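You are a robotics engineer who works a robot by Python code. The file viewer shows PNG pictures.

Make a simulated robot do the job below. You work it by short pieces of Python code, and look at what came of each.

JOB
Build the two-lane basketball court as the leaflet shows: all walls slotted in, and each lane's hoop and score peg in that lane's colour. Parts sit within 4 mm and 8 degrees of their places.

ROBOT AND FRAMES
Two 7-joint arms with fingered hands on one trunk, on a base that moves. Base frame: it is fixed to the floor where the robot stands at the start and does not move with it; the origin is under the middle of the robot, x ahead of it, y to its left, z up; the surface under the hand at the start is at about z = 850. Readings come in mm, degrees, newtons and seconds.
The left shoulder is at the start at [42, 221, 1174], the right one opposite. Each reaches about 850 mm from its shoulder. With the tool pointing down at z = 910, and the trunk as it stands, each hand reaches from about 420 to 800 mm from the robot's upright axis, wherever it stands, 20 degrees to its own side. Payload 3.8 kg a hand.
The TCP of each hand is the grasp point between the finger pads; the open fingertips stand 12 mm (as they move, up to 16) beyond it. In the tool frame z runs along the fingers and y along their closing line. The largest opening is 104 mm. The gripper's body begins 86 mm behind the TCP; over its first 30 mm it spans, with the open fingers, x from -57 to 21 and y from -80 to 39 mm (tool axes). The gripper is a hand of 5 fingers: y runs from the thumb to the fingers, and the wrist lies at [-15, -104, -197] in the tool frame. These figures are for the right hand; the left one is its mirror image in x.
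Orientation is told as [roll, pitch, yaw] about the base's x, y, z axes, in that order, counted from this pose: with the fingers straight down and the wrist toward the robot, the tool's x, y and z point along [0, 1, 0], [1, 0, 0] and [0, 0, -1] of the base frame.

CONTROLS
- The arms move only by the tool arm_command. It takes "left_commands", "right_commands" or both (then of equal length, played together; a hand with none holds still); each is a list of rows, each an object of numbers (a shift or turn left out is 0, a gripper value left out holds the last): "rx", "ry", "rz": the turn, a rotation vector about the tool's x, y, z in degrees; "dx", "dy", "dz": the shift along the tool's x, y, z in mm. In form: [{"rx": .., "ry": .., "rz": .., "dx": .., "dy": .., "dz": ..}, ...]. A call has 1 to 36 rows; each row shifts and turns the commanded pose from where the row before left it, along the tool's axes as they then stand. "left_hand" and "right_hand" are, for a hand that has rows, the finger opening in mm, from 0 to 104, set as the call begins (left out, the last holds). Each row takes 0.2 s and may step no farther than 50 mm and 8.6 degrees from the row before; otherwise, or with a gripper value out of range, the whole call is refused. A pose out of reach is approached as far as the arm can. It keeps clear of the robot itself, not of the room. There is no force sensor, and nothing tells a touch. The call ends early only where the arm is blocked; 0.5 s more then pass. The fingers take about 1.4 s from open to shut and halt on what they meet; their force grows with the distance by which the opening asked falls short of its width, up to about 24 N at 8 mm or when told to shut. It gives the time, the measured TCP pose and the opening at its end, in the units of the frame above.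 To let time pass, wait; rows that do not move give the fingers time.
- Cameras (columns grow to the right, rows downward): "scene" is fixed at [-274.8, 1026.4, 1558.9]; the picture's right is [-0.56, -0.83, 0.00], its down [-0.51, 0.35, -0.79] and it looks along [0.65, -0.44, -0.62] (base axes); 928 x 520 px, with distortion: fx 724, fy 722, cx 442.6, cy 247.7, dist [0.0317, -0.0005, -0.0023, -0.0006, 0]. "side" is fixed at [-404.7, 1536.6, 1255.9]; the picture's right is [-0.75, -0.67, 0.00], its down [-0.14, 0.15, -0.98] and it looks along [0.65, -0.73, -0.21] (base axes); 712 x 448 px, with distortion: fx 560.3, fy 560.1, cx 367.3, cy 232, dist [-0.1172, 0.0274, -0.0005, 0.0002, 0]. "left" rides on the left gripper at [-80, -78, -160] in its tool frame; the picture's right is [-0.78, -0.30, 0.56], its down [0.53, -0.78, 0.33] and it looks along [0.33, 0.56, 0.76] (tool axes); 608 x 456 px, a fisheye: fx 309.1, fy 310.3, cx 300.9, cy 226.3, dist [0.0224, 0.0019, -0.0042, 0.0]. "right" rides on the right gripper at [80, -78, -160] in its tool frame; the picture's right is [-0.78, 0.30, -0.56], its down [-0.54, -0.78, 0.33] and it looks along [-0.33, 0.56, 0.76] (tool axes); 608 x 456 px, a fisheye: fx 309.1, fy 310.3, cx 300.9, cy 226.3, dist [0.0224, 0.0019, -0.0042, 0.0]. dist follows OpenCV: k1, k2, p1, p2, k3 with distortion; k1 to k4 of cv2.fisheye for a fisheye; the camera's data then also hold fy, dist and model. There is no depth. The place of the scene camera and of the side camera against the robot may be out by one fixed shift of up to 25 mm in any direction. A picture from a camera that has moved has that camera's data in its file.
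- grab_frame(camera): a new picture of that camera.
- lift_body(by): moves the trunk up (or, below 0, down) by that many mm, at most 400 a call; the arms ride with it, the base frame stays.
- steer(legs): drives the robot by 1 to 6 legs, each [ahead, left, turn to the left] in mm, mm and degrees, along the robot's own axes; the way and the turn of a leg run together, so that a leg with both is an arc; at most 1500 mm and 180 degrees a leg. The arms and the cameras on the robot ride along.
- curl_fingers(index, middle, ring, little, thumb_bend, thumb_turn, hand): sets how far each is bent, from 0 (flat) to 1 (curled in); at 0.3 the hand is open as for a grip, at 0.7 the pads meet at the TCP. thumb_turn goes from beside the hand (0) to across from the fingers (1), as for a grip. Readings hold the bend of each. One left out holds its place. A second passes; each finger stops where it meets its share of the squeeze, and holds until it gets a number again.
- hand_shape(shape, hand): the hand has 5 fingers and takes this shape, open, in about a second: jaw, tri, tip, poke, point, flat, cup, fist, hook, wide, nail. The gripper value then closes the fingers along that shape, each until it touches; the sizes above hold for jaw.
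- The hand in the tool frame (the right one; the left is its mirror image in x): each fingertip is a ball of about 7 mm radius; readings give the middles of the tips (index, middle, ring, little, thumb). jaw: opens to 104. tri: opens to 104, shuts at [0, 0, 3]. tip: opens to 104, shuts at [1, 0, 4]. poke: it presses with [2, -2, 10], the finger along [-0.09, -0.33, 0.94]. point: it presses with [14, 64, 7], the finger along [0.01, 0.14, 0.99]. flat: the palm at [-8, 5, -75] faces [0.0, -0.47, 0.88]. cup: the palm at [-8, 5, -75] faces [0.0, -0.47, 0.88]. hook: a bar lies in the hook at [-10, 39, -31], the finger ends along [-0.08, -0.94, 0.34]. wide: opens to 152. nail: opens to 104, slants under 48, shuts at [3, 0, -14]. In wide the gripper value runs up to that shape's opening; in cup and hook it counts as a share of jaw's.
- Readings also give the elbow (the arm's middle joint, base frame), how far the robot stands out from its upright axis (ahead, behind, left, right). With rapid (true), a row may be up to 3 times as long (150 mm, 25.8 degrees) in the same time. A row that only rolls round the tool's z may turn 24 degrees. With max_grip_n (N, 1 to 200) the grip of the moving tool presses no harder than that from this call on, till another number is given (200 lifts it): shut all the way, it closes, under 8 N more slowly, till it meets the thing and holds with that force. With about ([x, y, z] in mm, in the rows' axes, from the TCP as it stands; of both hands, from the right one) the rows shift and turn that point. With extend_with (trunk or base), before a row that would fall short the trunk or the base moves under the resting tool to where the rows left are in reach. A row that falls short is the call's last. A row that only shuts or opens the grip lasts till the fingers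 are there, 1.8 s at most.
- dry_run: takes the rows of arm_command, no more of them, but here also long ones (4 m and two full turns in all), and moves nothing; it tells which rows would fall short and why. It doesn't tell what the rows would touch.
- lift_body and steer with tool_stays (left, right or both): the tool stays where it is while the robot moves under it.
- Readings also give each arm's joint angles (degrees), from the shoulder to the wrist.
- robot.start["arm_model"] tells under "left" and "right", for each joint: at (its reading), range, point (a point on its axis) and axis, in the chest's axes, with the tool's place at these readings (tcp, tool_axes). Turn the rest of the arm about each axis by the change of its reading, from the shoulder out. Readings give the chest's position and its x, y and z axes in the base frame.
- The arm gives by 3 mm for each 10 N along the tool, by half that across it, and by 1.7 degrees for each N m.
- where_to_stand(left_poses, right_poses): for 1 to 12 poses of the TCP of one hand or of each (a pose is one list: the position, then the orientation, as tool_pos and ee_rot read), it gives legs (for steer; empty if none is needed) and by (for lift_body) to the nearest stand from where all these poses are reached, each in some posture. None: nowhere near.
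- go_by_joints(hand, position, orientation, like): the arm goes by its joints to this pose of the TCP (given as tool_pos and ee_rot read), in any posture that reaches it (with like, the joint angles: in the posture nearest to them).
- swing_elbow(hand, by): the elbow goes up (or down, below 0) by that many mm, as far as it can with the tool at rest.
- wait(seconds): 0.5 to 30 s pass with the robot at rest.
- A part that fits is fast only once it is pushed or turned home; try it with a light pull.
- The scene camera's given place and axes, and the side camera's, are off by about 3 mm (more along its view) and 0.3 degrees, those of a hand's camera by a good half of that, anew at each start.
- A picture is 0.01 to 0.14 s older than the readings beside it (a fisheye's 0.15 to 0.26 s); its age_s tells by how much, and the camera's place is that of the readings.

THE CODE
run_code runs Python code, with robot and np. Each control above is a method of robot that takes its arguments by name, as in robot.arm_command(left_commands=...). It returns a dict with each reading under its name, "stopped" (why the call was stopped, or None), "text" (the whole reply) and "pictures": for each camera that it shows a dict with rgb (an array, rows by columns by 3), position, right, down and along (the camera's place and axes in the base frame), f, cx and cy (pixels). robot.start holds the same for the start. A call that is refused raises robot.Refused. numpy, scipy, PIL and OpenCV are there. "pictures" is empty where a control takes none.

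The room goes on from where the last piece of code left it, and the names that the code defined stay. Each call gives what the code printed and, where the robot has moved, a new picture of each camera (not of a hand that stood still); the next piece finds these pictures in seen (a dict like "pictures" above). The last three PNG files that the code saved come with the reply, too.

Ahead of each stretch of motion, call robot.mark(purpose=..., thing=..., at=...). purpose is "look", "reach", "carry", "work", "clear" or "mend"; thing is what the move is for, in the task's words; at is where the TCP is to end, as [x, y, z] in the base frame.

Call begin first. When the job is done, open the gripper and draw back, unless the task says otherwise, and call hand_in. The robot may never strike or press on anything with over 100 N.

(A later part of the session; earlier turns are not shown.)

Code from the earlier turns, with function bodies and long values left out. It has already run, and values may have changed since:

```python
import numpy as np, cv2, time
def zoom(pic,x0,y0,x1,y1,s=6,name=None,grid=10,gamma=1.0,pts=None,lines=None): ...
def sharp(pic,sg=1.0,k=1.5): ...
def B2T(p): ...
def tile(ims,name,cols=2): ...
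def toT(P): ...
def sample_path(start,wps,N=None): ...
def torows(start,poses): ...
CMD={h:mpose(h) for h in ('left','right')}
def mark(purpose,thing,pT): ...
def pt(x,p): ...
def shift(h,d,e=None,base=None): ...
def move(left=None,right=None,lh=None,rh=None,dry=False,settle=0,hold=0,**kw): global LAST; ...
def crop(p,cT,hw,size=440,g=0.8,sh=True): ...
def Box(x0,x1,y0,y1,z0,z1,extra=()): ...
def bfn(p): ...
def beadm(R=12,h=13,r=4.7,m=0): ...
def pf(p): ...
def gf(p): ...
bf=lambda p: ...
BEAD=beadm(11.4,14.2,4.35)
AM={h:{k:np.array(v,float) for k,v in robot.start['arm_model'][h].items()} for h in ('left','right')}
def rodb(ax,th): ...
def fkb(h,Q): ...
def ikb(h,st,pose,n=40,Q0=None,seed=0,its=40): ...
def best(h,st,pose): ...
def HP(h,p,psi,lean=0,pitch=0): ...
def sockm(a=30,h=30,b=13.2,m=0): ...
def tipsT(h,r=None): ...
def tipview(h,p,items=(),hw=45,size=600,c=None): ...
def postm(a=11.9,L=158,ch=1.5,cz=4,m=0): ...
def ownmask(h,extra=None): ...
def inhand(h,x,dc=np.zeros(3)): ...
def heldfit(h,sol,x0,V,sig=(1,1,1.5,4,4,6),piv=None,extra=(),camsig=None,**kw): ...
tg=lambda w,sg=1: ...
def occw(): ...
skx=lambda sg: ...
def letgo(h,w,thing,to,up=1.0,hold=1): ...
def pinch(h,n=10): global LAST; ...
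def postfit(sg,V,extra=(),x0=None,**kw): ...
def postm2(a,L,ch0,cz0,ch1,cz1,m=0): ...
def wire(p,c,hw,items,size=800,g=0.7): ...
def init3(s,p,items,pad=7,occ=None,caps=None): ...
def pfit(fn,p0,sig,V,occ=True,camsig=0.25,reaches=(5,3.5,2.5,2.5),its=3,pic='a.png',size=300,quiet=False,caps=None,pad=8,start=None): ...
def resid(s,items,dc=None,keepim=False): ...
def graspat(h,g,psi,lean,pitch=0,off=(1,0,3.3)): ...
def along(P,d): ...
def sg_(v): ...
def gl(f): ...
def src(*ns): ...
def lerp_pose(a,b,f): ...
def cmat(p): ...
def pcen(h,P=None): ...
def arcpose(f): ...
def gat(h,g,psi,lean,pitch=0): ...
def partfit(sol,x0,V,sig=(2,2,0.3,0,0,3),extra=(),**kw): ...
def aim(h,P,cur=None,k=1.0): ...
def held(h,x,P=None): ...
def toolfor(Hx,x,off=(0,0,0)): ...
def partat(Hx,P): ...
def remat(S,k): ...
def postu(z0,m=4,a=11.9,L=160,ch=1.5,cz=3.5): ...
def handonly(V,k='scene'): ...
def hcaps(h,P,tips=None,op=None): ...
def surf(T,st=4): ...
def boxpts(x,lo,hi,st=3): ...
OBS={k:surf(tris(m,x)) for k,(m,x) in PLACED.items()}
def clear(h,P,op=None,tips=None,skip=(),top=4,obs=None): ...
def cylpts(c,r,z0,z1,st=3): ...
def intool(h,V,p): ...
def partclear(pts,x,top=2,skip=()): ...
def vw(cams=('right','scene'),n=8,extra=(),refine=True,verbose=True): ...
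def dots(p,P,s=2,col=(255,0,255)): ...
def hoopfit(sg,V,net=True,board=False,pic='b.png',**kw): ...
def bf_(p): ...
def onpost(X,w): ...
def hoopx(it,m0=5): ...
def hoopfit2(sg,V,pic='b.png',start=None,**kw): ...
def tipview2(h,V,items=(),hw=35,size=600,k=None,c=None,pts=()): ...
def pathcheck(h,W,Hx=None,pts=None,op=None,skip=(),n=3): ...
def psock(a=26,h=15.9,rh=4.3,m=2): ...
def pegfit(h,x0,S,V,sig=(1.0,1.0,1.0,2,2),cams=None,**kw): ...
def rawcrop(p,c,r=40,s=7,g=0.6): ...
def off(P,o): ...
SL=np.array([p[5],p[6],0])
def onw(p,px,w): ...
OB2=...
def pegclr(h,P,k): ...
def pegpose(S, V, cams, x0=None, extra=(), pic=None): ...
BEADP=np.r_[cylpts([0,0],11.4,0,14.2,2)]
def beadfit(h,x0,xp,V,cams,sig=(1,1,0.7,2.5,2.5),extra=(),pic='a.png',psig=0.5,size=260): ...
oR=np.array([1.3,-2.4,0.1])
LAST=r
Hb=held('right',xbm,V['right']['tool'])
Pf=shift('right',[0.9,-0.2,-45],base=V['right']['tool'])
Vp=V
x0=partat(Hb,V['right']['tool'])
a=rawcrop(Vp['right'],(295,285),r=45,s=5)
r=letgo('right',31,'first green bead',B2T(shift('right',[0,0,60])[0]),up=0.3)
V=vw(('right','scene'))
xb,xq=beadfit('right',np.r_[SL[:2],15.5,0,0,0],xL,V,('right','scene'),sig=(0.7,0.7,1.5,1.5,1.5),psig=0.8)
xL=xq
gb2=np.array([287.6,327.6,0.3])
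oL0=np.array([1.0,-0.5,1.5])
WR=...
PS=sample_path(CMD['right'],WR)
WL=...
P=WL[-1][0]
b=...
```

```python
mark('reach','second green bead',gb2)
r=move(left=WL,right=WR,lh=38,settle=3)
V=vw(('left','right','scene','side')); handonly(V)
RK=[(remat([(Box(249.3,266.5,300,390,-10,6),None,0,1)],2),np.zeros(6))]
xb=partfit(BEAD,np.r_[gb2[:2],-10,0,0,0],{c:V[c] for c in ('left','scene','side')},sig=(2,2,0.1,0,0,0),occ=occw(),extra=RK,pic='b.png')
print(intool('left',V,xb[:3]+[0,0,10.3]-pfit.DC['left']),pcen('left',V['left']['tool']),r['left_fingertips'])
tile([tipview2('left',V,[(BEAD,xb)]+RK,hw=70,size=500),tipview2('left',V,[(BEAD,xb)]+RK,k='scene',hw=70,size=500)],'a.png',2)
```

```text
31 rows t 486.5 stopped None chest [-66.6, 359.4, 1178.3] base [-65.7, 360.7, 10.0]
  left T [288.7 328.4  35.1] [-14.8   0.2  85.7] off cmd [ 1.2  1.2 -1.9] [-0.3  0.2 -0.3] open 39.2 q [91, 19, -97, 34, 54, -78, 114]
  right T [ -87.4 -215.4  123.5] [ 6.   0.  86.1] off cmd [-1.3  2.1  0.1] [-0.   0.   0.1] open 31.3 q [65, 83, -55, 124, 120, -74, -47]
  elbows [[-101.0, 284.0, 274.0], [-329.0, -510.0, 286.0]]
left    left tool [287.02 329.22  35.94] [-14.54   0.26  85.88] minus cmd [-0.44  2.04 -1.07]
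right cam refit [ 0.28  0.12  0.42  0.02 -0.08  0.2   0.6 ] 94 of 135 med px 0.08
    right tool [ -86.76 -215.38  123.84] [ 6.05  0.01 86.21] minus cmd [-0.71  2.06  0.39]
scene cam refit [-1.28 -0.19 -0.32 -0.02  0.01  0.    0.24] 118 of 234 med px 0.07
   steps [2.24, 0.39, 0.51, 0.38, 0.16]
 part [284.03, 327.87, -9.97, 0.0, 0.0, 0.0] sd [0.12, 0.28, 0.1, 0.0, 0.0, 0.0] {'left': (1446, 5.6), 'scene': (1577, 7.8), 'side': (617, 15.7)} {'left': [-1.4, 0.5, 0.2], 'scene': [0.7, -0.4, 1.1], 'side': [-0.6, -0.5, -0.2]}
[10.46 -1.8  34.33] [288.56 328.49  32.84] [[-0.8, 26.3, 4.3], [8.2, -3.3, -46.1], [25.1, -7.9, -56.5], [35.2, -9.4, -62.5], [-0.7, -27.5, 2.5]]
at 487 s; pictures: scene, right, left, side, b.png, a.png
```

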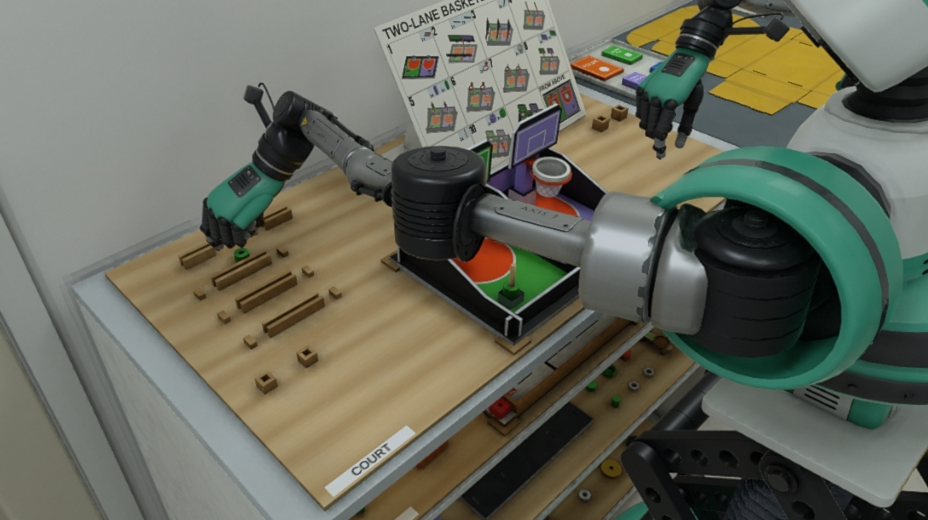

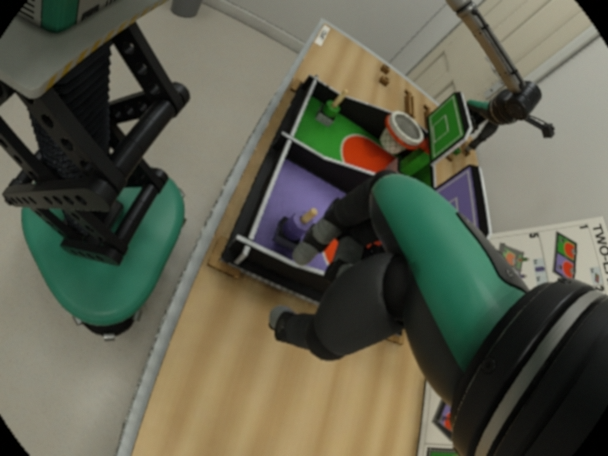

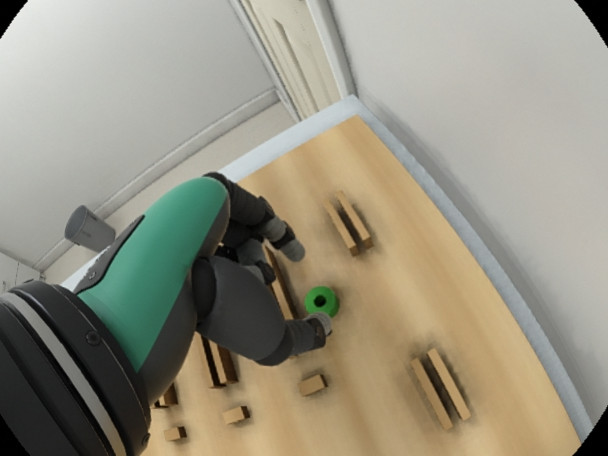

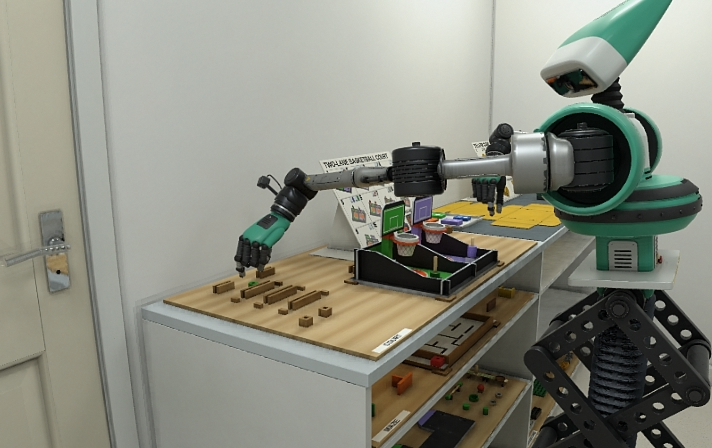

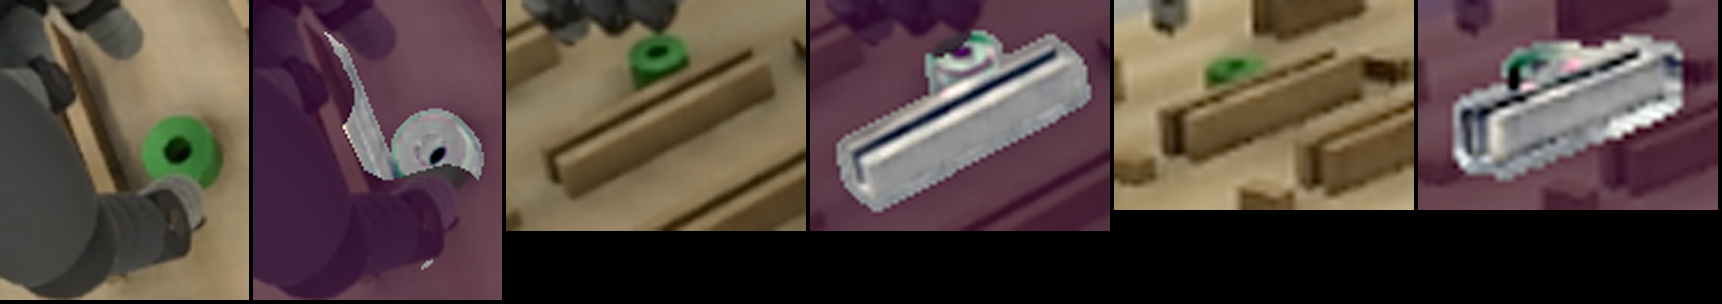

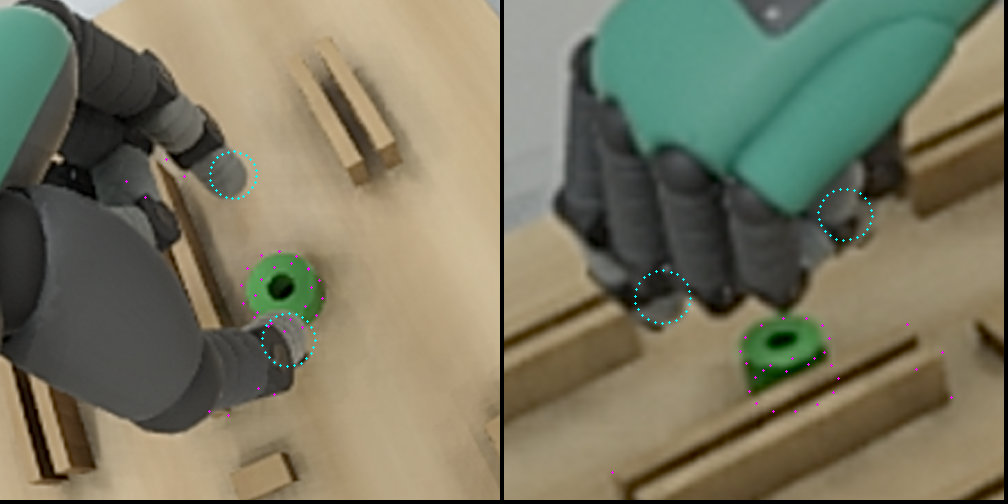

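```python
def rack(L,m,h=16,wd=17,g=5.2): return [(Box(-wd/2,-g/2,-L/2,L/2,0,h),None,m,m),(Box(g/2,wd/2,-L/2,L/2,0,h),None,m,m)]
def fn(p): return [(BEAD,np.array([p[0],p[1],-10,0,0,0.])),(rack(p[8],2,p[9],p[10],p[11]),np.array([p[2],p[3],-10,0,0,0.])),(rack(p[8],2,p[9],p[10],p[11]),np.array([p[4],p[5],-10,0,0,0.])),(rack(90,2,p[9],p[10],p[11]),np.array([p[6],p[7],-10,0,0,0.]))]
p0=[286.5,327.6,333.5,375.3,333.3,235.3,257.8,345,50.3,16,17,5.2]
p=pfit(fn,p0,[3,3,2,2,2,2,2,2,1,1,1,1],{k:V[k] for k in ('left','scene','side')},occ=occw(),camsig={'left':3,'scene':0.1,'side':0.7},size=500,pic='a.png')
print(pfit.DC)
```

```text
pfit [281.14, 329.51, 331.64, 376.24, 331.56, 236.31, 255.69, 346.26, 49.98, 17.76, 16.48, 3.97] 
   sd [0.23, 0.22, 0.21, 0.2, 0.21, 0.22, 0.2, 0.23, 0.21, 0.15, 0.08, 0.08] {'left': (6052, 11.0), 'scene': (3055, 6.8), 'side': (1247, 12.6)} {'left': [-4.1, 1.8, 1.1], 'side': [-1.8, -1.8, -0.2]}
   steps [3.92, 1.64, 1.19, 0.96, 1.14, 0.98, 0.32]
{'left': array([-4.06,  1.77,  1.06]), 'scene': array([0.09, 0.03, 0.08]), 'side': array([-1.84, -1.78, -0.23])}
at 487 s; pictures: a.png
```

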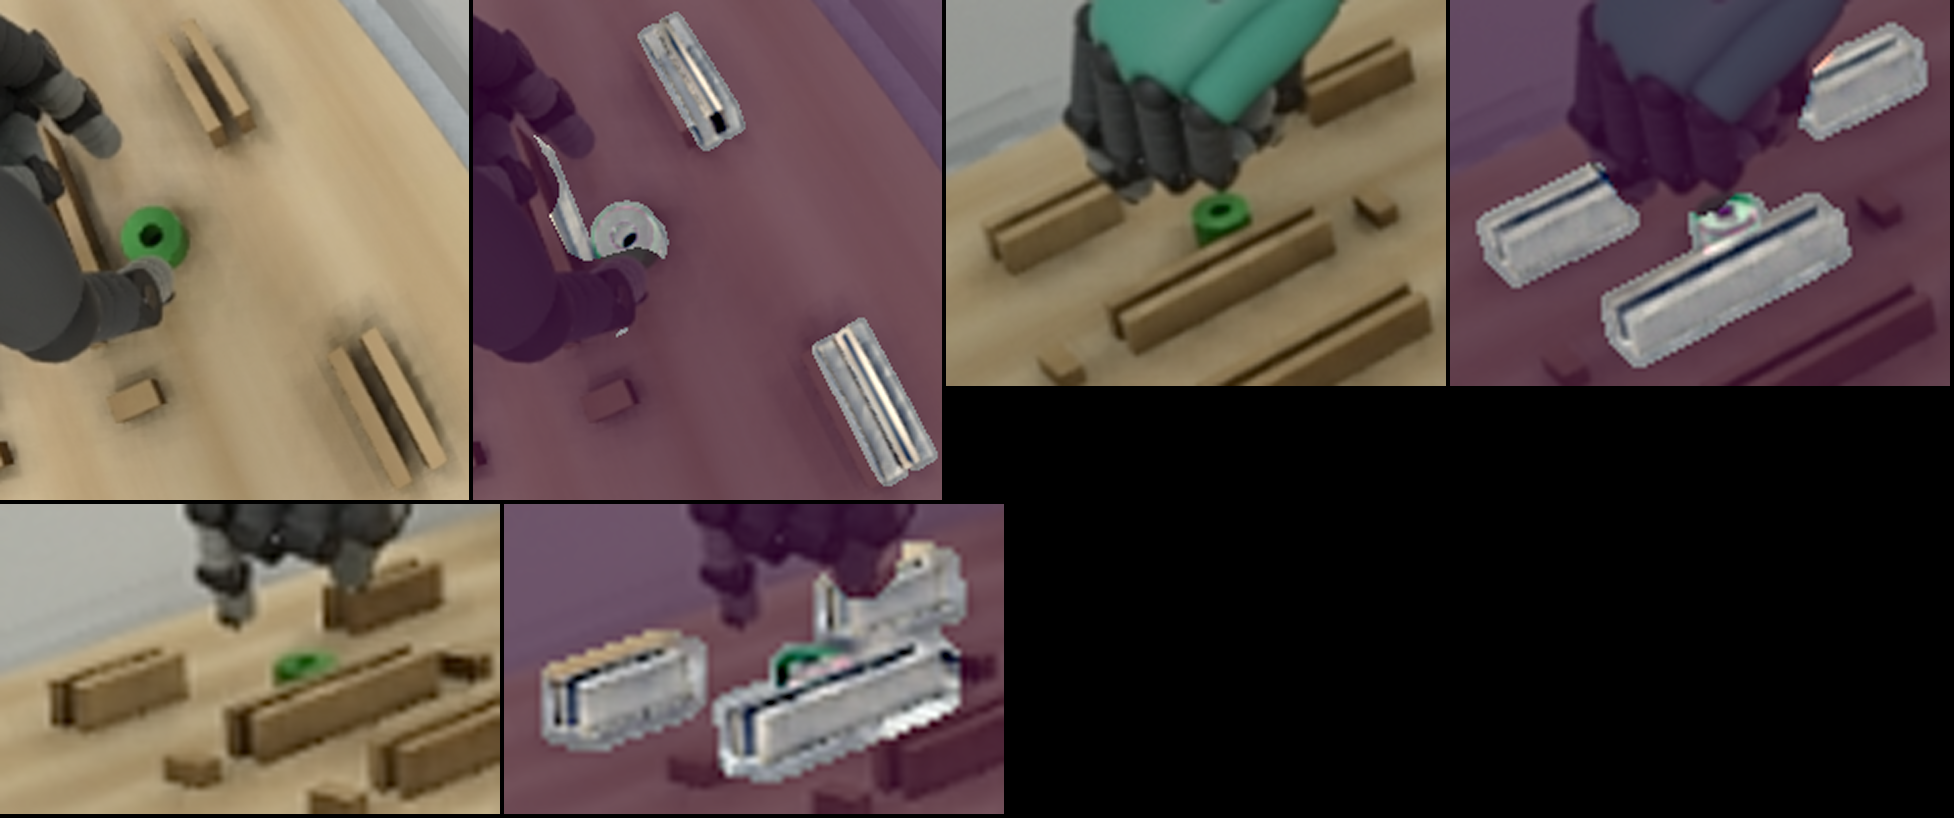

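```python
L=V['left']; S=V['scene']
tile([zoom(sharp(L,1.0,0.6),255,180,385,350,4.5,grid=10,gamma=0.9),zoom(sharp(L,1.0,0.6),390,335,490,440,5.5,grid=10,gamma=0.9)],'a.png',2)
tile([zoom(sharp(S,1.0,0.6),170,195,300,300,8,grid=10,gamma=0.8)],'b.png',1)
```

```text
at 487 s; pictures: a.png, b.png
```

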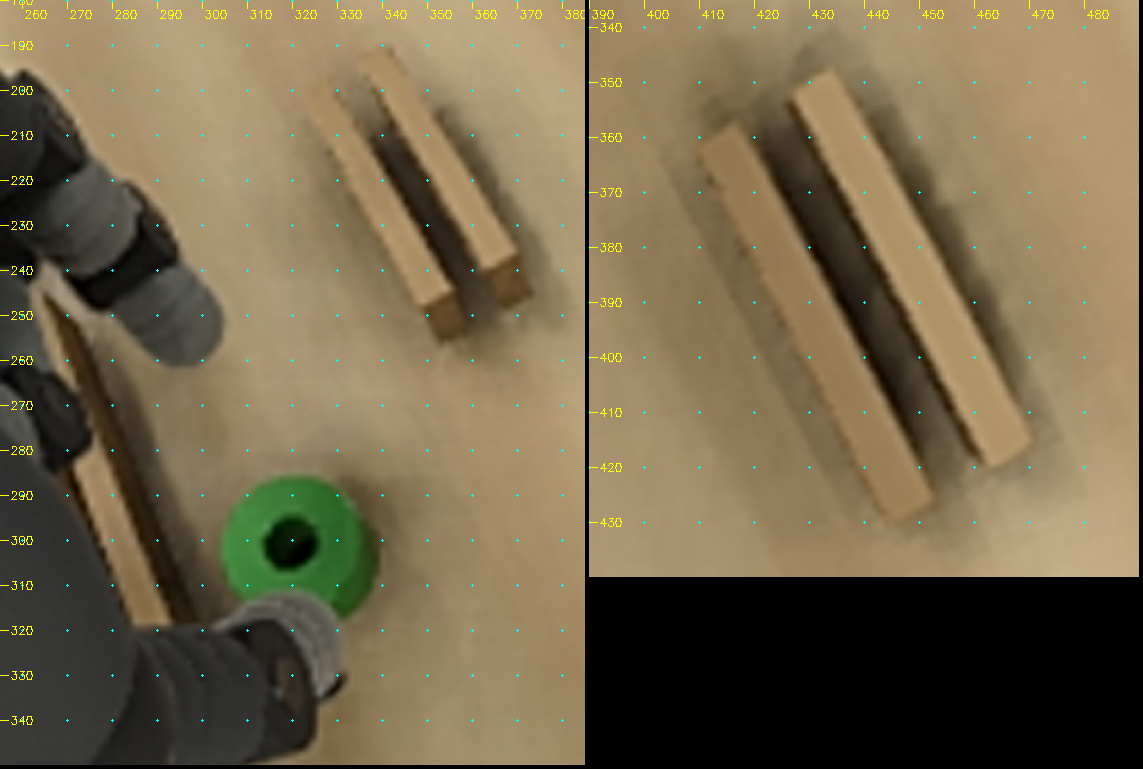

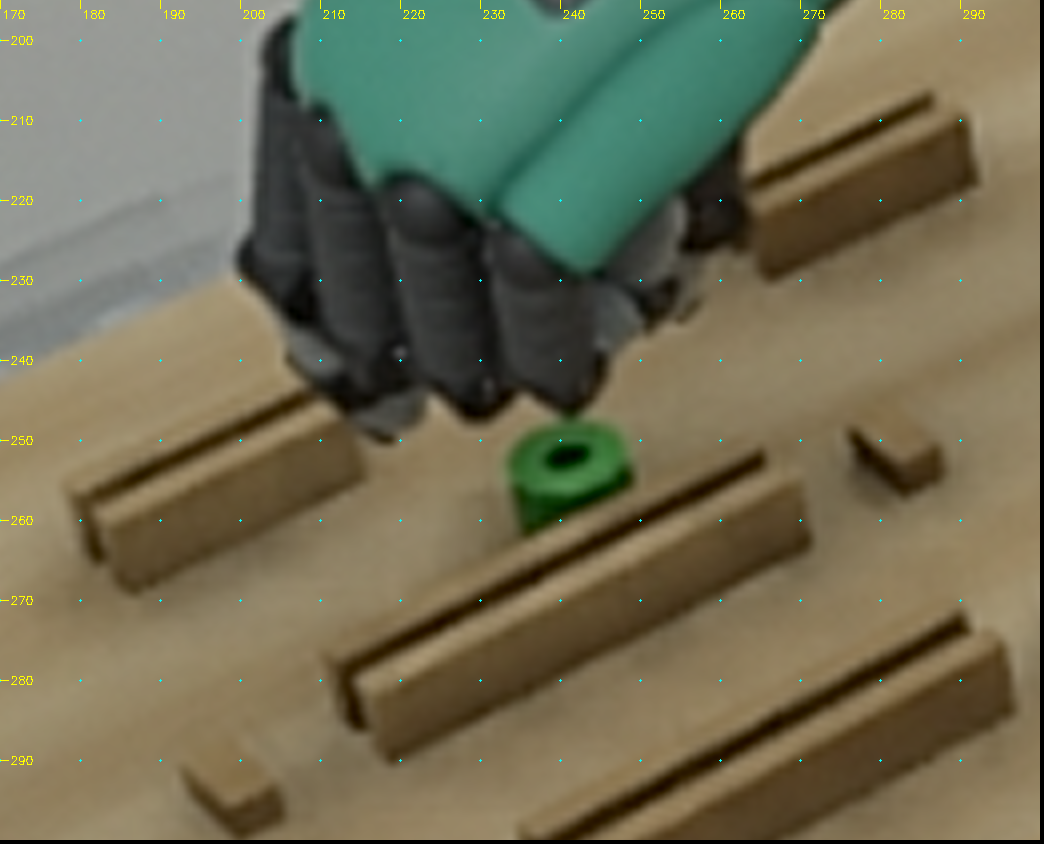

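```python
np.set_printoptions(suppress=True)
for w in (4,6,8):
    print('w',w)
    print('  rackR',[np.round(onw(L,q,w)[:2],1).tolist() for q in ((410,361.5),(434,347.5),(445,431),(470.5,415.5))])
    print('  rackL',[np.round(onw(L,q,w)[:2],1).tolist() for q in ((349,248.5),(370,236),(322.5,200),(342,190))])
    print('  rack3',[np.round(onw(L,q,w)[:2],1).tolist() for q in ((292,318),(278,281),(265,246))],'bead',np.round(onw(L,(319.7,300.7),w-1.8),1),'edges',[np.round(onw(L,q,w-1.8)[:2],1).tolist() for q in ((304.3,301),(335.5,300),(321,285.7))])
print('rackL bottom',[np.round(onw(L,q,-10)[:2],1).tolist() for q in ((353,256.5),(373.5,245))])
print('scene: bead',[np.round(onw(S,(240.8,252),w),1).tolist() for w in (4.2,6,8)])
print(' bottoms',[np.round(onw(S,q,-10)[:2],1).tolist() for q in ((215.8,254.5),(186.5,269.3),(266.3,230.3),(292.3,217.7),(218.7,290.3),(271.5,263))])
for w in (6,8): print(' tops',w,[np.round(onw(S,q,w)[:2],1).tolist() for q in ((184,260.5),(177.8,255.7),(264,222),(290.5,209.3),(216.7,281.7),(210.5,276.7),(270,255.3))])
```

```text
w 4
  rackR [[321.9, 260.2], [339.6, 260.5], [321.7, 209.1], [339.8, 209.8]]
  rackL [[321.8, 352.7], [340.1, 353.2], [322.4, 403.8], [340.7, 402.9]]
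  rack3 [[261.6, 325.1], [262.0, 357.3], [262.2, 391.8]] bead [285.2 327.9   2.2] edges [[274.6, 333.3], [295.8, 322.8], [290.7, 337.9]]
w 6
  rackR [[321.9, 260.1], [339.4, 260.4], [321.6, 209.5], [339.6, 210.2]]
  rackL [[321.8, 351.7], [339.9, 352.2], [322.4, 402.3], [340.5, 401.4]]
  rack3 [[262.1, 324.4], [262.5, 356.3], [262.8, 390.5]] bead [285.5 327.2   4.2] edges [[275.0, 332.5], [296.0, 322.1], [290.9, 337.0]]
w 8
  rackR [[321.8, 260.0], [339.2, 260.3], [321.6, 209.9], [339.4, 210.5]]
  rackL [[321.8, 350.7], [339.7, 351.2], [322.3, 400.8], [340.3, 399.9]]
  rack3 [[262.7, 323.7], [263.1, 355.3], [263.4, 389.1]] bead [285.8 326.4   6.2] edges [[275.5, 331.7], [296.2, 321.4], [291.2, 336.2]]
rackL bottom [[321.7, 351.8], [340.1, 351.8]]
scene: bead [[286.8, 327.5, 4.2], [284.7, 328.5, 6.0], [282.2, 329.6, 8.0]]
 bottoms [[325.1, 350.5], [323.9, 400.1], [324.3, 260.5], [324.2, 210.7], [248.7, 390.3], [248.6, 300.9]]
 tops 6 [[325.1, 399.6], [341.8, 400.6], [325.8, 261.0], [325.8, 210.6], [249.1, 389.9], [265.0, 390.5], [247.5, 301.4]]
 tops 8 [[322.6, 400.5], [339.3, 401.5], [323.2, 262.3], [323.2, 212.0], [246.8, 390.8], [262.7, 391.5], [245.2, 302.6]]
at 487 s; pictures: none, as the robot has not moved
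```

```python
gL=np.array([285.85,326.3,-7.7+10.3+2.0])
P=graspat('left',gL,86,14.5,0,off=(-0.7,0,3.4)); Pc=aim('left',P,V['left']['tool'])
W=[(off(Pc,[0,0,9]),11,3),(Pc,4.5)]
r0=robot.dry_run(left_commands=torows(CMD['left'],sample_path(CMD['left'],W+[(off(Pc,[0,0,-3]),3)]))); print(r0['text'][:120])
r=move(left=W,settle=3)
V=vw(('left','scene','side')); handonly(V); L=V['left']
tile([zoom(sharp(L,1.0,0.6),250,180,385,350,4.5,grid=10,gamma=0.9),zoom(sharp(L,1.0,0.6),385,325,500,445,5,grid=10,gamma=0.9)],'a.png',2)
tile([crop(V['scene'],[287,327,10],55,size=500),crop(V['side'],[287,327,10],55,size=500)],'b.png',2)
```

```text
every row is in reach
left fingertips at the last pose, as now bent (base frame): [[581.0, 829.0, 870.0], [564.0, 798.0,
8 rows t 488.2 stopped None chest [-66.5, 359.3, 1178.3] base [-65.7, 360.7, 10.0]
  left T [287.4 326.    7.4] [-14.9  -0.1  85.9] off cmd [ 1.3  1.7 -1.7] [-0.4  0.2 -0.2] open 39.2 q [88, 17, -97, 32, 53, -76, 115]
  elbows [[-106.0, 280.0, 257.0]]
left    left tool [283.91 327.6    7.18] [-14.85  -0.21  85.94] minus cmd [-2.2   3.33 -1.96]
scene cam refit [-1.24 -0.22 -0.23 -0.01  0.01 -0.01  0.23] 109 of 234 med px 0.07
at 488 s; pictures: scene, left, side, a.png, b.png
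```

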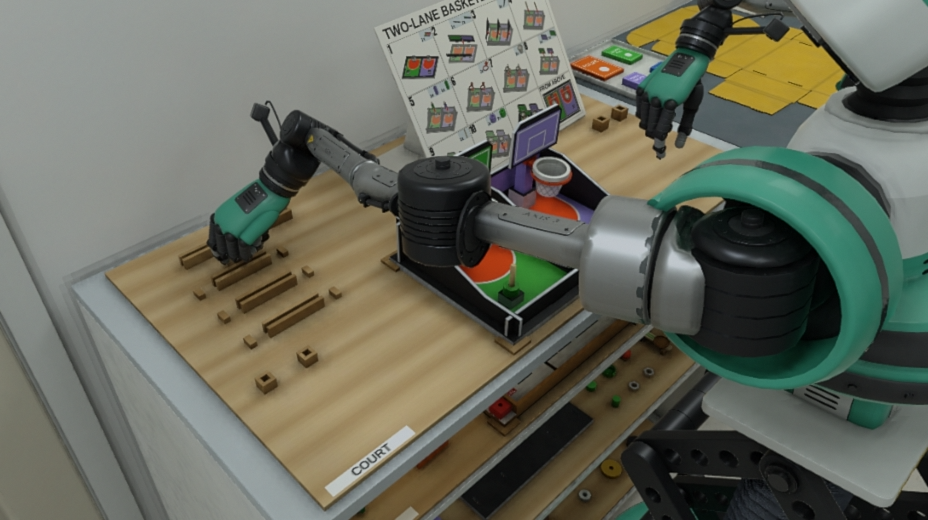

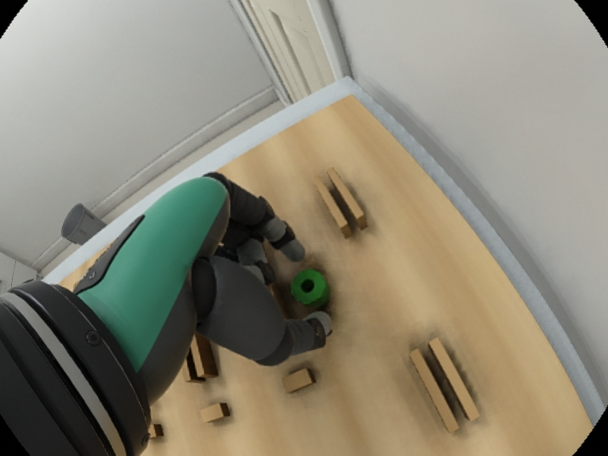

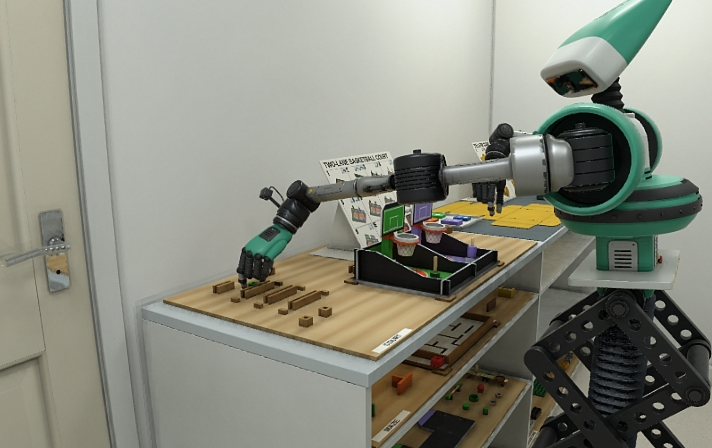

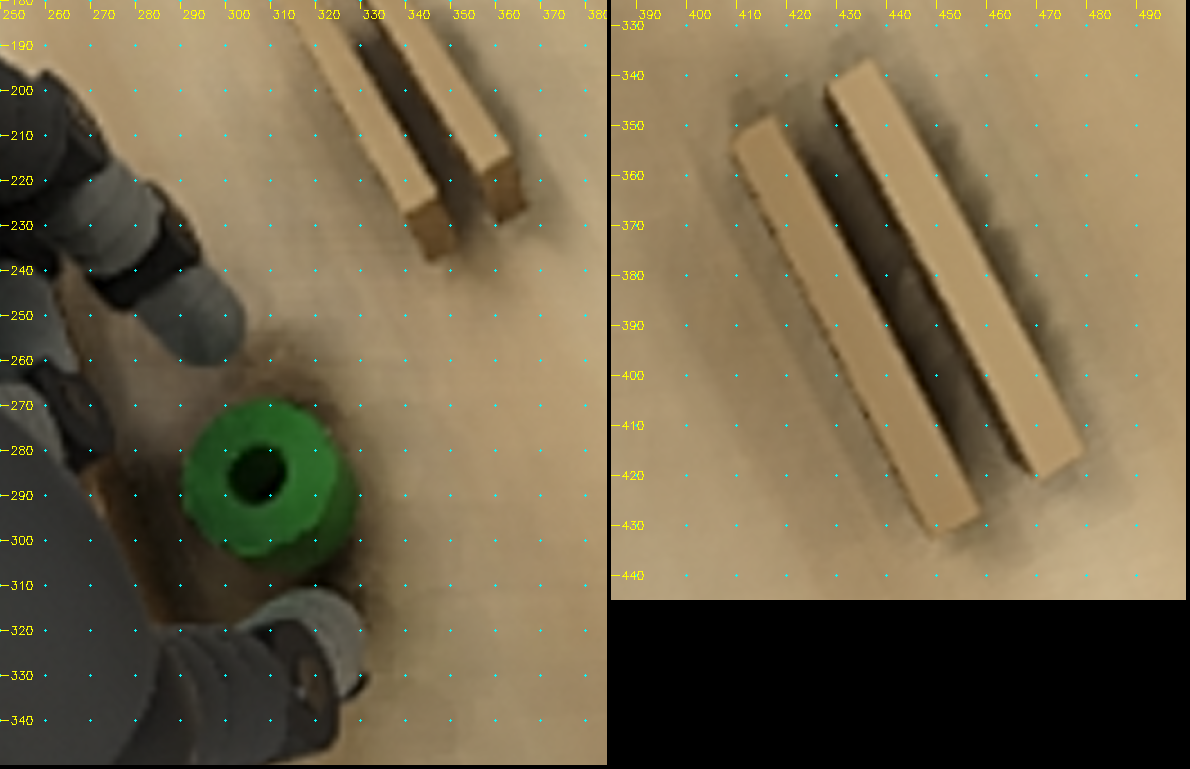

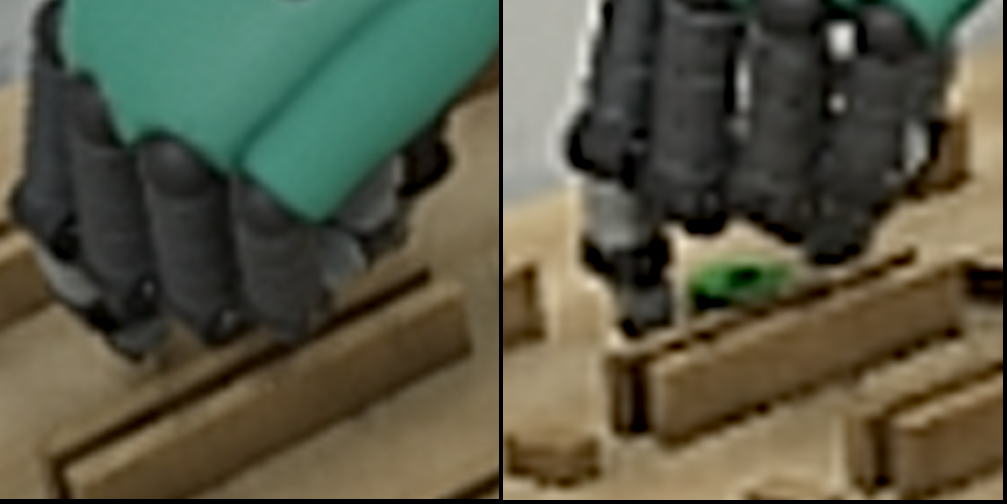

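```python
R_=[(409,354),(437,336.5),(449.5,433.5),(479.5,415.5)]; L_=[(340,226.5),(363.5,214.5)]
for w in (6,7,8,9):
    A=np.array([onw(L,q,w) for q in R_]); B=np.array([onw(L,q,w) for q in L_])
    print(w,'len',np.round(A[:2,1].mean()-A[2:,1].mean(),2),'gap',np.round(B[:,1].mean()-A[:2,1].mean(),2),'span',np.round(B[:,1].mean()-A[2:,1].mean(),2),'bead',np.round(onw(L,(307.3,285.3),w-1.8),1),np.round(intool('left',V,onw(L,(307.3,285.3),w-1.8)-[0,0,3.9]),2))
for z in (-9,-7):
    x=partfit(BEAD,np.r_[284,327.5,z,0,0,0],{'left':L},sig=(2,2,3,0,0,0),occ=occw(),pic=None); print(intool('left',V,x[:3]+[0,0,10.3]))
```

```text
6 len 50.0 gap 91.79 span 141.79 bead [283.9 328.1   4.2] [1.8  0.44 6.64]
7 len 49.71 gap 91.27 span 140.99 bead [284.1 327.6   5.2] [ 1.34 -0.    5.73]
8 len 49.43 gap 90.75 span 140.18 bead [284.3 327.2   6.2] [ 0.88 -0.44  4.81]
9 len 49.15 gap 90.23 span 139.38 bead [284.4 326.7   7.2] [ 0.42 -0.88  3.9 ]
   steps [5.64, 5.48, 4.59, 3.65, 1.19, 1.76, 1.57]
 part [287.43, 321.4, 4.11, 0.0, 0.0, 0.0] sd [0.15, 0.35, 0.74, 0.0, 0.0, 0.0] {'left': (1732, 6.8)} {}
[-5.68 -5.92 -6.  ]
   steps [3.15, 5.78, 4.75, 3.09, 0.74, 1.73, 1.69]
 part [287.33, 321.59, 3.63, 0.0, 0.0, 0.0] sd [0.15, 0.34, 0.73, 0.0, 0.0, 0.0] {'left': (1726, 6.8)} {}
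[-5.44 -5.73 -5.57]
at 488 s; pictures: none, as the robot has not moved
```

```python
c=onw(L,(307.3,285.3),8.3-1.8); xg=np.r_[c[:2],c[2]-14.2,0,0,0]; print(xg,intool('left',V,xg[:3]+[0,0,10.3]))
a=np.linspace(0,2*np.pi,50); ring=lambda r,z:pt(xg,np.c_[r*np.cos(a),r*np.sin(a),0*a+z])
tile([tipview2('left',V,[],hw=36,size=700,pts=[ring(11.4,14.2),ring(4.35,14.2),ring(11.4,0)])],'a.png',1)
```

```text
[284.32 327.02  -7.7    0.     0.     0.  ] [ 0.74 -0.57  4.54]
at 488 s; pictures: a.png
```

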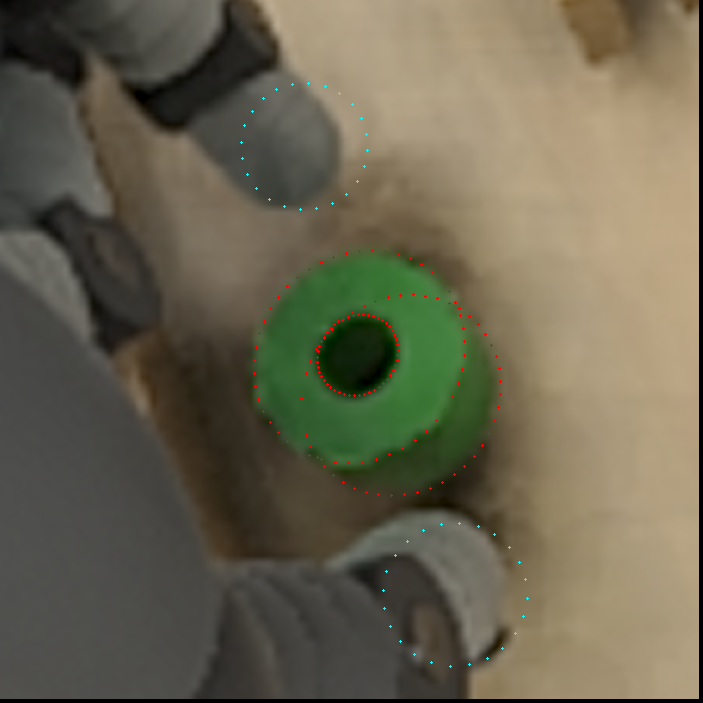

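```python
r=move(left=[(along(CMD['left'],[-0.2,-0.3,1.0]),3)],settle=1)
r=robot.arm_command(left_commands=[{}],left_hand=19,max_grip_n=5); LAST=r; print(r['time_s'],r['left_gripper_width'],r['left_fingertips'],r['left_bend'])
V=vw(('left',)); Vp=V
tile([rawcrop(V['left'],(308,285),r=45,s=6)],'a.png',1)
```

```text
2 rows t 489.0 stopped None chest [-66.5, 359.3, 1178.3] base [-65.7, 360.7, 10.0]
  left T [286.4 325.7   6.6] [-14.9  -0.1  85.9] off cmd [-0.2  1.7 -1.6] [-0.4  0.2 -0.2] open 39.2 q [88, 17, -96, 31, 53, -76, 115]
  elbows [[-103.0, 277.0, 258.0]]
490.3 22.5 [[-0.8, 15.6, 3.1], [8.0, -3.7, -50.4], [24.4, -7.2, -59.0], [36.3, -8.6, -65.1], [-0.8, -17.2, 2.1]] [0.63, 0.95, 0.97, 0.98, 0.62, 1.0]
left    left tool [286.59 325.82   5.95] [-14.87  -0.2   86.02] minus cmd [ 0.06  1.87 -2.27]
at 490 s; pictures: scene, left, side, a.png
```

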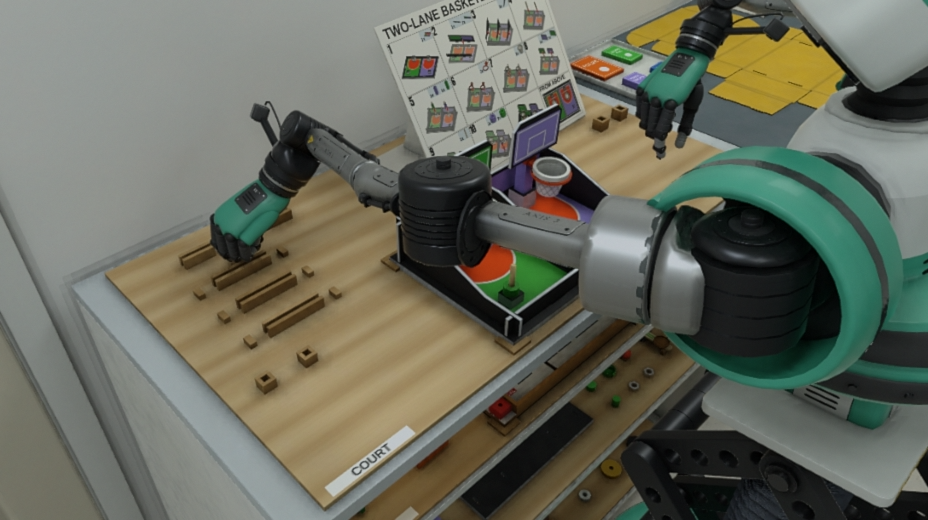

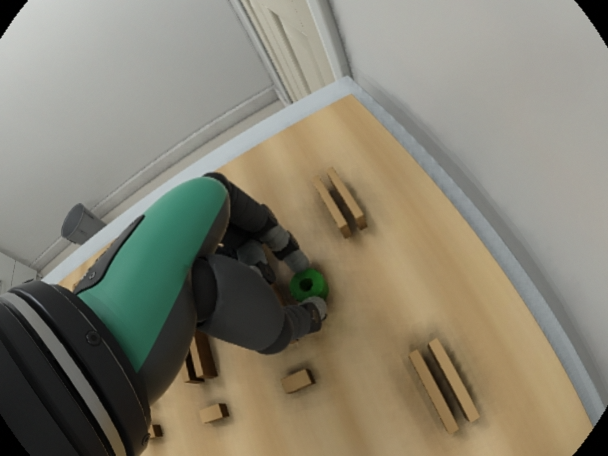

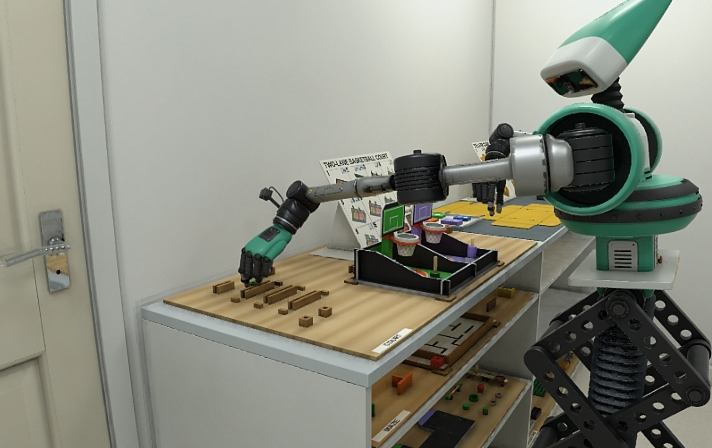

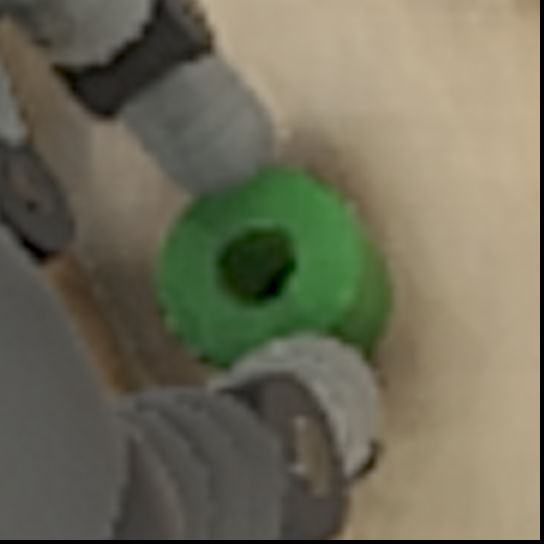

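```python
mark('carry','second green bead',[SL[0],SL[1],85])
r=move(left=[(shift('left',[0,0,7]),3.5),(shift('left',[-2,0,36]),12)],hold=2,settle=2); print(r['left_fingertips'],r['left_gripper_width'],r['left_bend'])
V=vw(('left','scene','side')); handonly(V)
P=V['left']['tool']; c=B2T(P[0]+P[1]@[0.7,-0.8,3.8]); x0=np.r_[c-[0,0,10.3],0,0,0]
xb3=heldfit('left',BEAD,x0,{'left':V['left']},sig=(1,1,0.5,1.5,1.5,0),occ=occw(),pic='b.png')
print(intool('left',V,pt(xb3,[0,0,10.3])))
tile([rawcrop(V['left'],(308,285),r=45,s=5),crop(V['scene'],[285,327,35],45,size=450),crop(V['side'],[285,327,35],45,size=450)],'a.png',3)
```

```text
10 rows t 492.8 stopped None chest [-66.5, 359.3, 1178.3] base [-65.7, 360.7, 10.0]
  left T [285.7 324.9  42.4] [-14.9  -0.1  85.9] off cmd [ 1.2  0.9 -1.8] [-0.4  0.2 -0.2] open 18.8 q [91, 20, -95, 37, 52, -80, 115]
  elbows [[-104.0, 292.0, 276.0]]
[[-1.7, 17.1, 4.3], [8.9, -2.6, -54.3], [24.5, -5.2, -61.9], [37.3, -7.3, -66.8], [0.2, -16.8, 1.7]] 18.8 [0.63, 0.98, 0.99, 1.0, 0.63, 1.0]
left    left tool [285.05 324.4   41.58] [-14.88  -0.08  85.91] minus cmd [ 0.51  0.45 -2.64]
scene cam refit [-1.26 -0.18 -0.24 -0.01  0.01 -0.01  0.24] 111 of 234 med px 0.07
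   steps [1.73, 0.56, 0.42, 0.02]
 held [284.69, 324.85, 27.58, 1.02, 0.45, 0.0] d [-0.51, 1.07, 0.17, 1.02, 0.45, 0.0] sd [0.07, 0.19, 0.4, 0.45, 0.49, 0.0] {'left': (947, 4.6)} {}
[1.23 0.24 3.5 ]
at 493 s; pictures: scene, left, side, b.png, a.png
```

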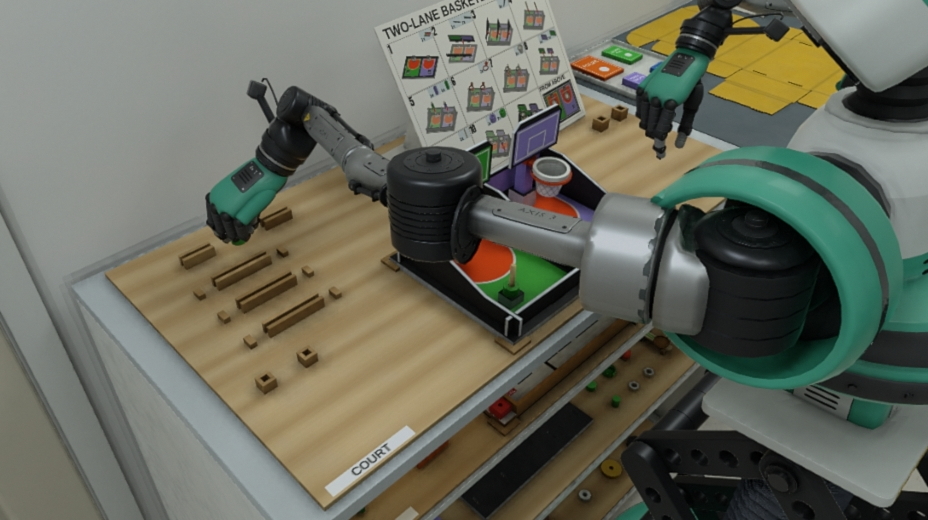

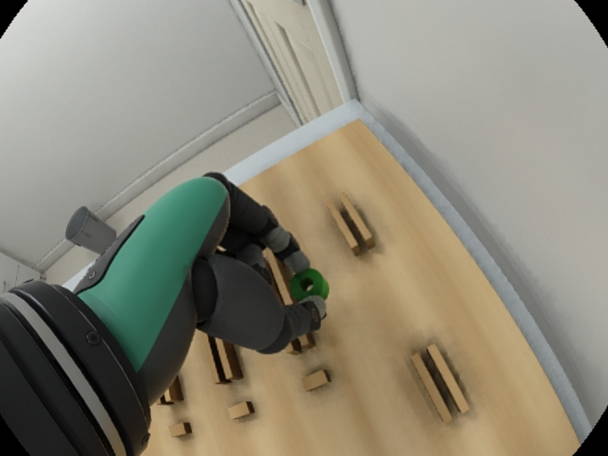

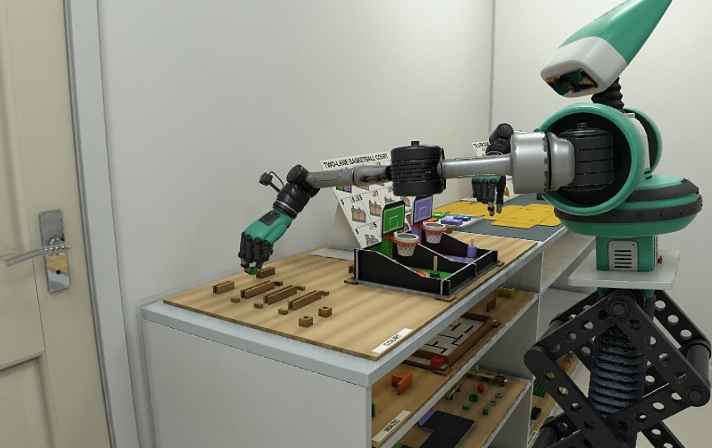

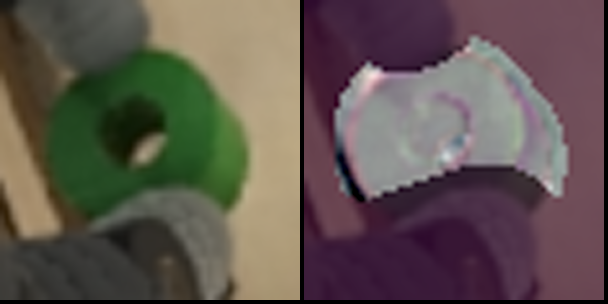

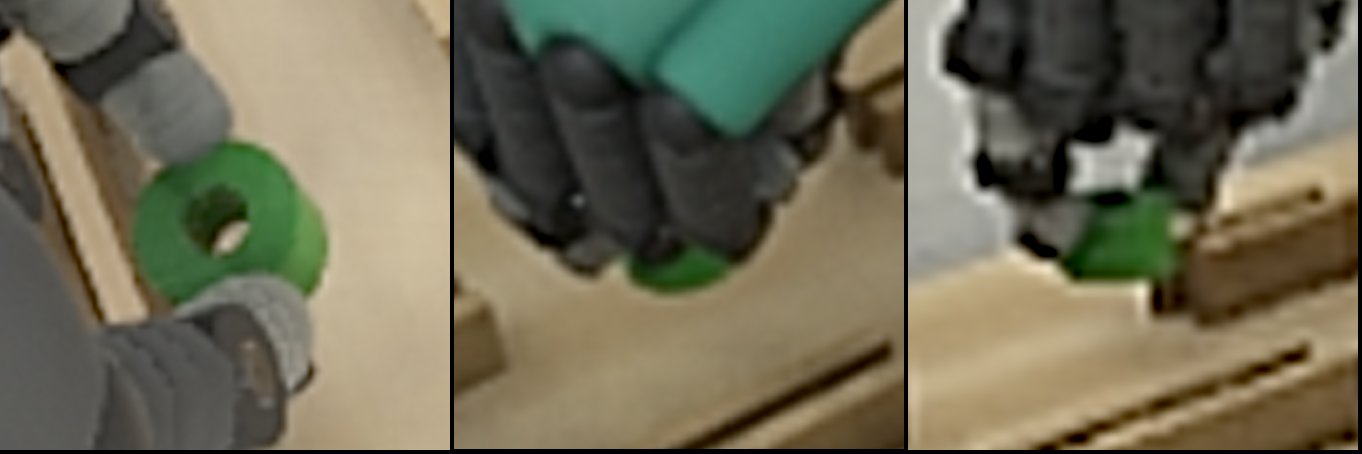

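```python
xb3[3:5]*=0.5; Hb=held('left',xb3,V['left']['tool']); tL=pt(xL,[0,0,67]); OBS.pop('gb2',None)
for yaw in (-138,-142,-146,-150):
    Pf=toolfor(Hb,[SL[0],SL[1],29.7,0,0,yaw]); print(yaw,np.round(toT(Pf)[1],1),round(best('left',(-427,1),Pf)[0]),clear('left',Pf,op=32,obs=OB2,top=2),round(pegclr('left',Pf,'pegL'),1))
oL1=np.array([1.6,-3.8,2.4]); YF=-143
W=[(toolfor(Hb,[150,305,80,0,0,-72],oL0),30,50),(toolfor(Hb,[-40,215,92,0,0,-138],oL1),32,45),(toolfor(Hb,[tL[0],tL[1]+10,84,0,0,YF],oL1),28,8),(toolfor(Hb,[tL[0],tL[1],73.5,0,0,YF],oL1),7)]
pathcheck('left',W,Hb,BEADP,op=20,skip=('sock','pegL'))
PS=sample_path(CMD['left'],W); print([(np.round(B2T(P[0])-oL1).tolist(),round(toT(P)[1][2]),round((best('left',(-427,1),P) or [-1])[0])) for P in PS[::2]])
r0=robot.dry_run(left_commands=torows(CMD['left'],PS+[off(PS[-1],[0,0,-44])])); print(r0['text'][:100])
```

```text
-138 [-15.1   0.4 -52.1] 14 [(15.3, 'sw1', 'th2'), (15.7, 'ringL', 'ring1')] 8.7
-142 [-15.1   0.4 -56.1] 16 [(13.7, 'ringL', 'ring1'), (14.3, 'sw1', 'th2')] 8.8
-146 [-15.1   0.4 -60.1] 18 [(11.9, 'ringL', 'ring1'), (13.6, 'sw1', 'th2')] 8.8
-150 [-15.1   0.4 -64.1] 20 [(8.8, 'ringL', 'lit1'), (12.2, 'netL', 'lit1')] 8.7
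26 rows; hand (25.0, 'ringL', 'ring1', 25, [-67.0, 113.0, 88.0]) part (23.1, 'rack3', 0, [280.0, 329.0, 43.0]) 
 every row is in reach
left fingertips at the last pose, as now bent (base frame): [[282.0, 518.0, 952.0], [287.0, 548.0, 1007.0], [299.0, 562.0, 1009.0], [308.0, 572.0, 1011.0], [261.0, 543.0, 953.0]]
[([276.0, 327.0, 45.0], 82, 38), ([250.0, 323.0, 54.0], 69, 40), ([225.0, 319.0, 64.0], 55, 45), ([199.0, 315.0, 74.0], 41, 50), ([173.0, 310.0, 83.0], 27, 45), ([143.0, 302.0, 91.0], 13, 41), ([108.0, 288.0, 96.0], 0, 36), ([68.0, 268.0, 99.0], -14, 32), ([29.0, 249.0, 101.0], -28, 28), ([-11.0, 229.0, 104.0], -42, 24), ([-44.0, 193.0, 104.0], -52, 20), ([-61.0, 142.0, 100.0], -56, 16), ([-66.0, 114.0, 90.0], -57, 15)]
every row is in reach
left fingertips at the last pose, as now bent (base frame): [[283.0, 518.0, 90
at 493 s; pictures: scene, side
```

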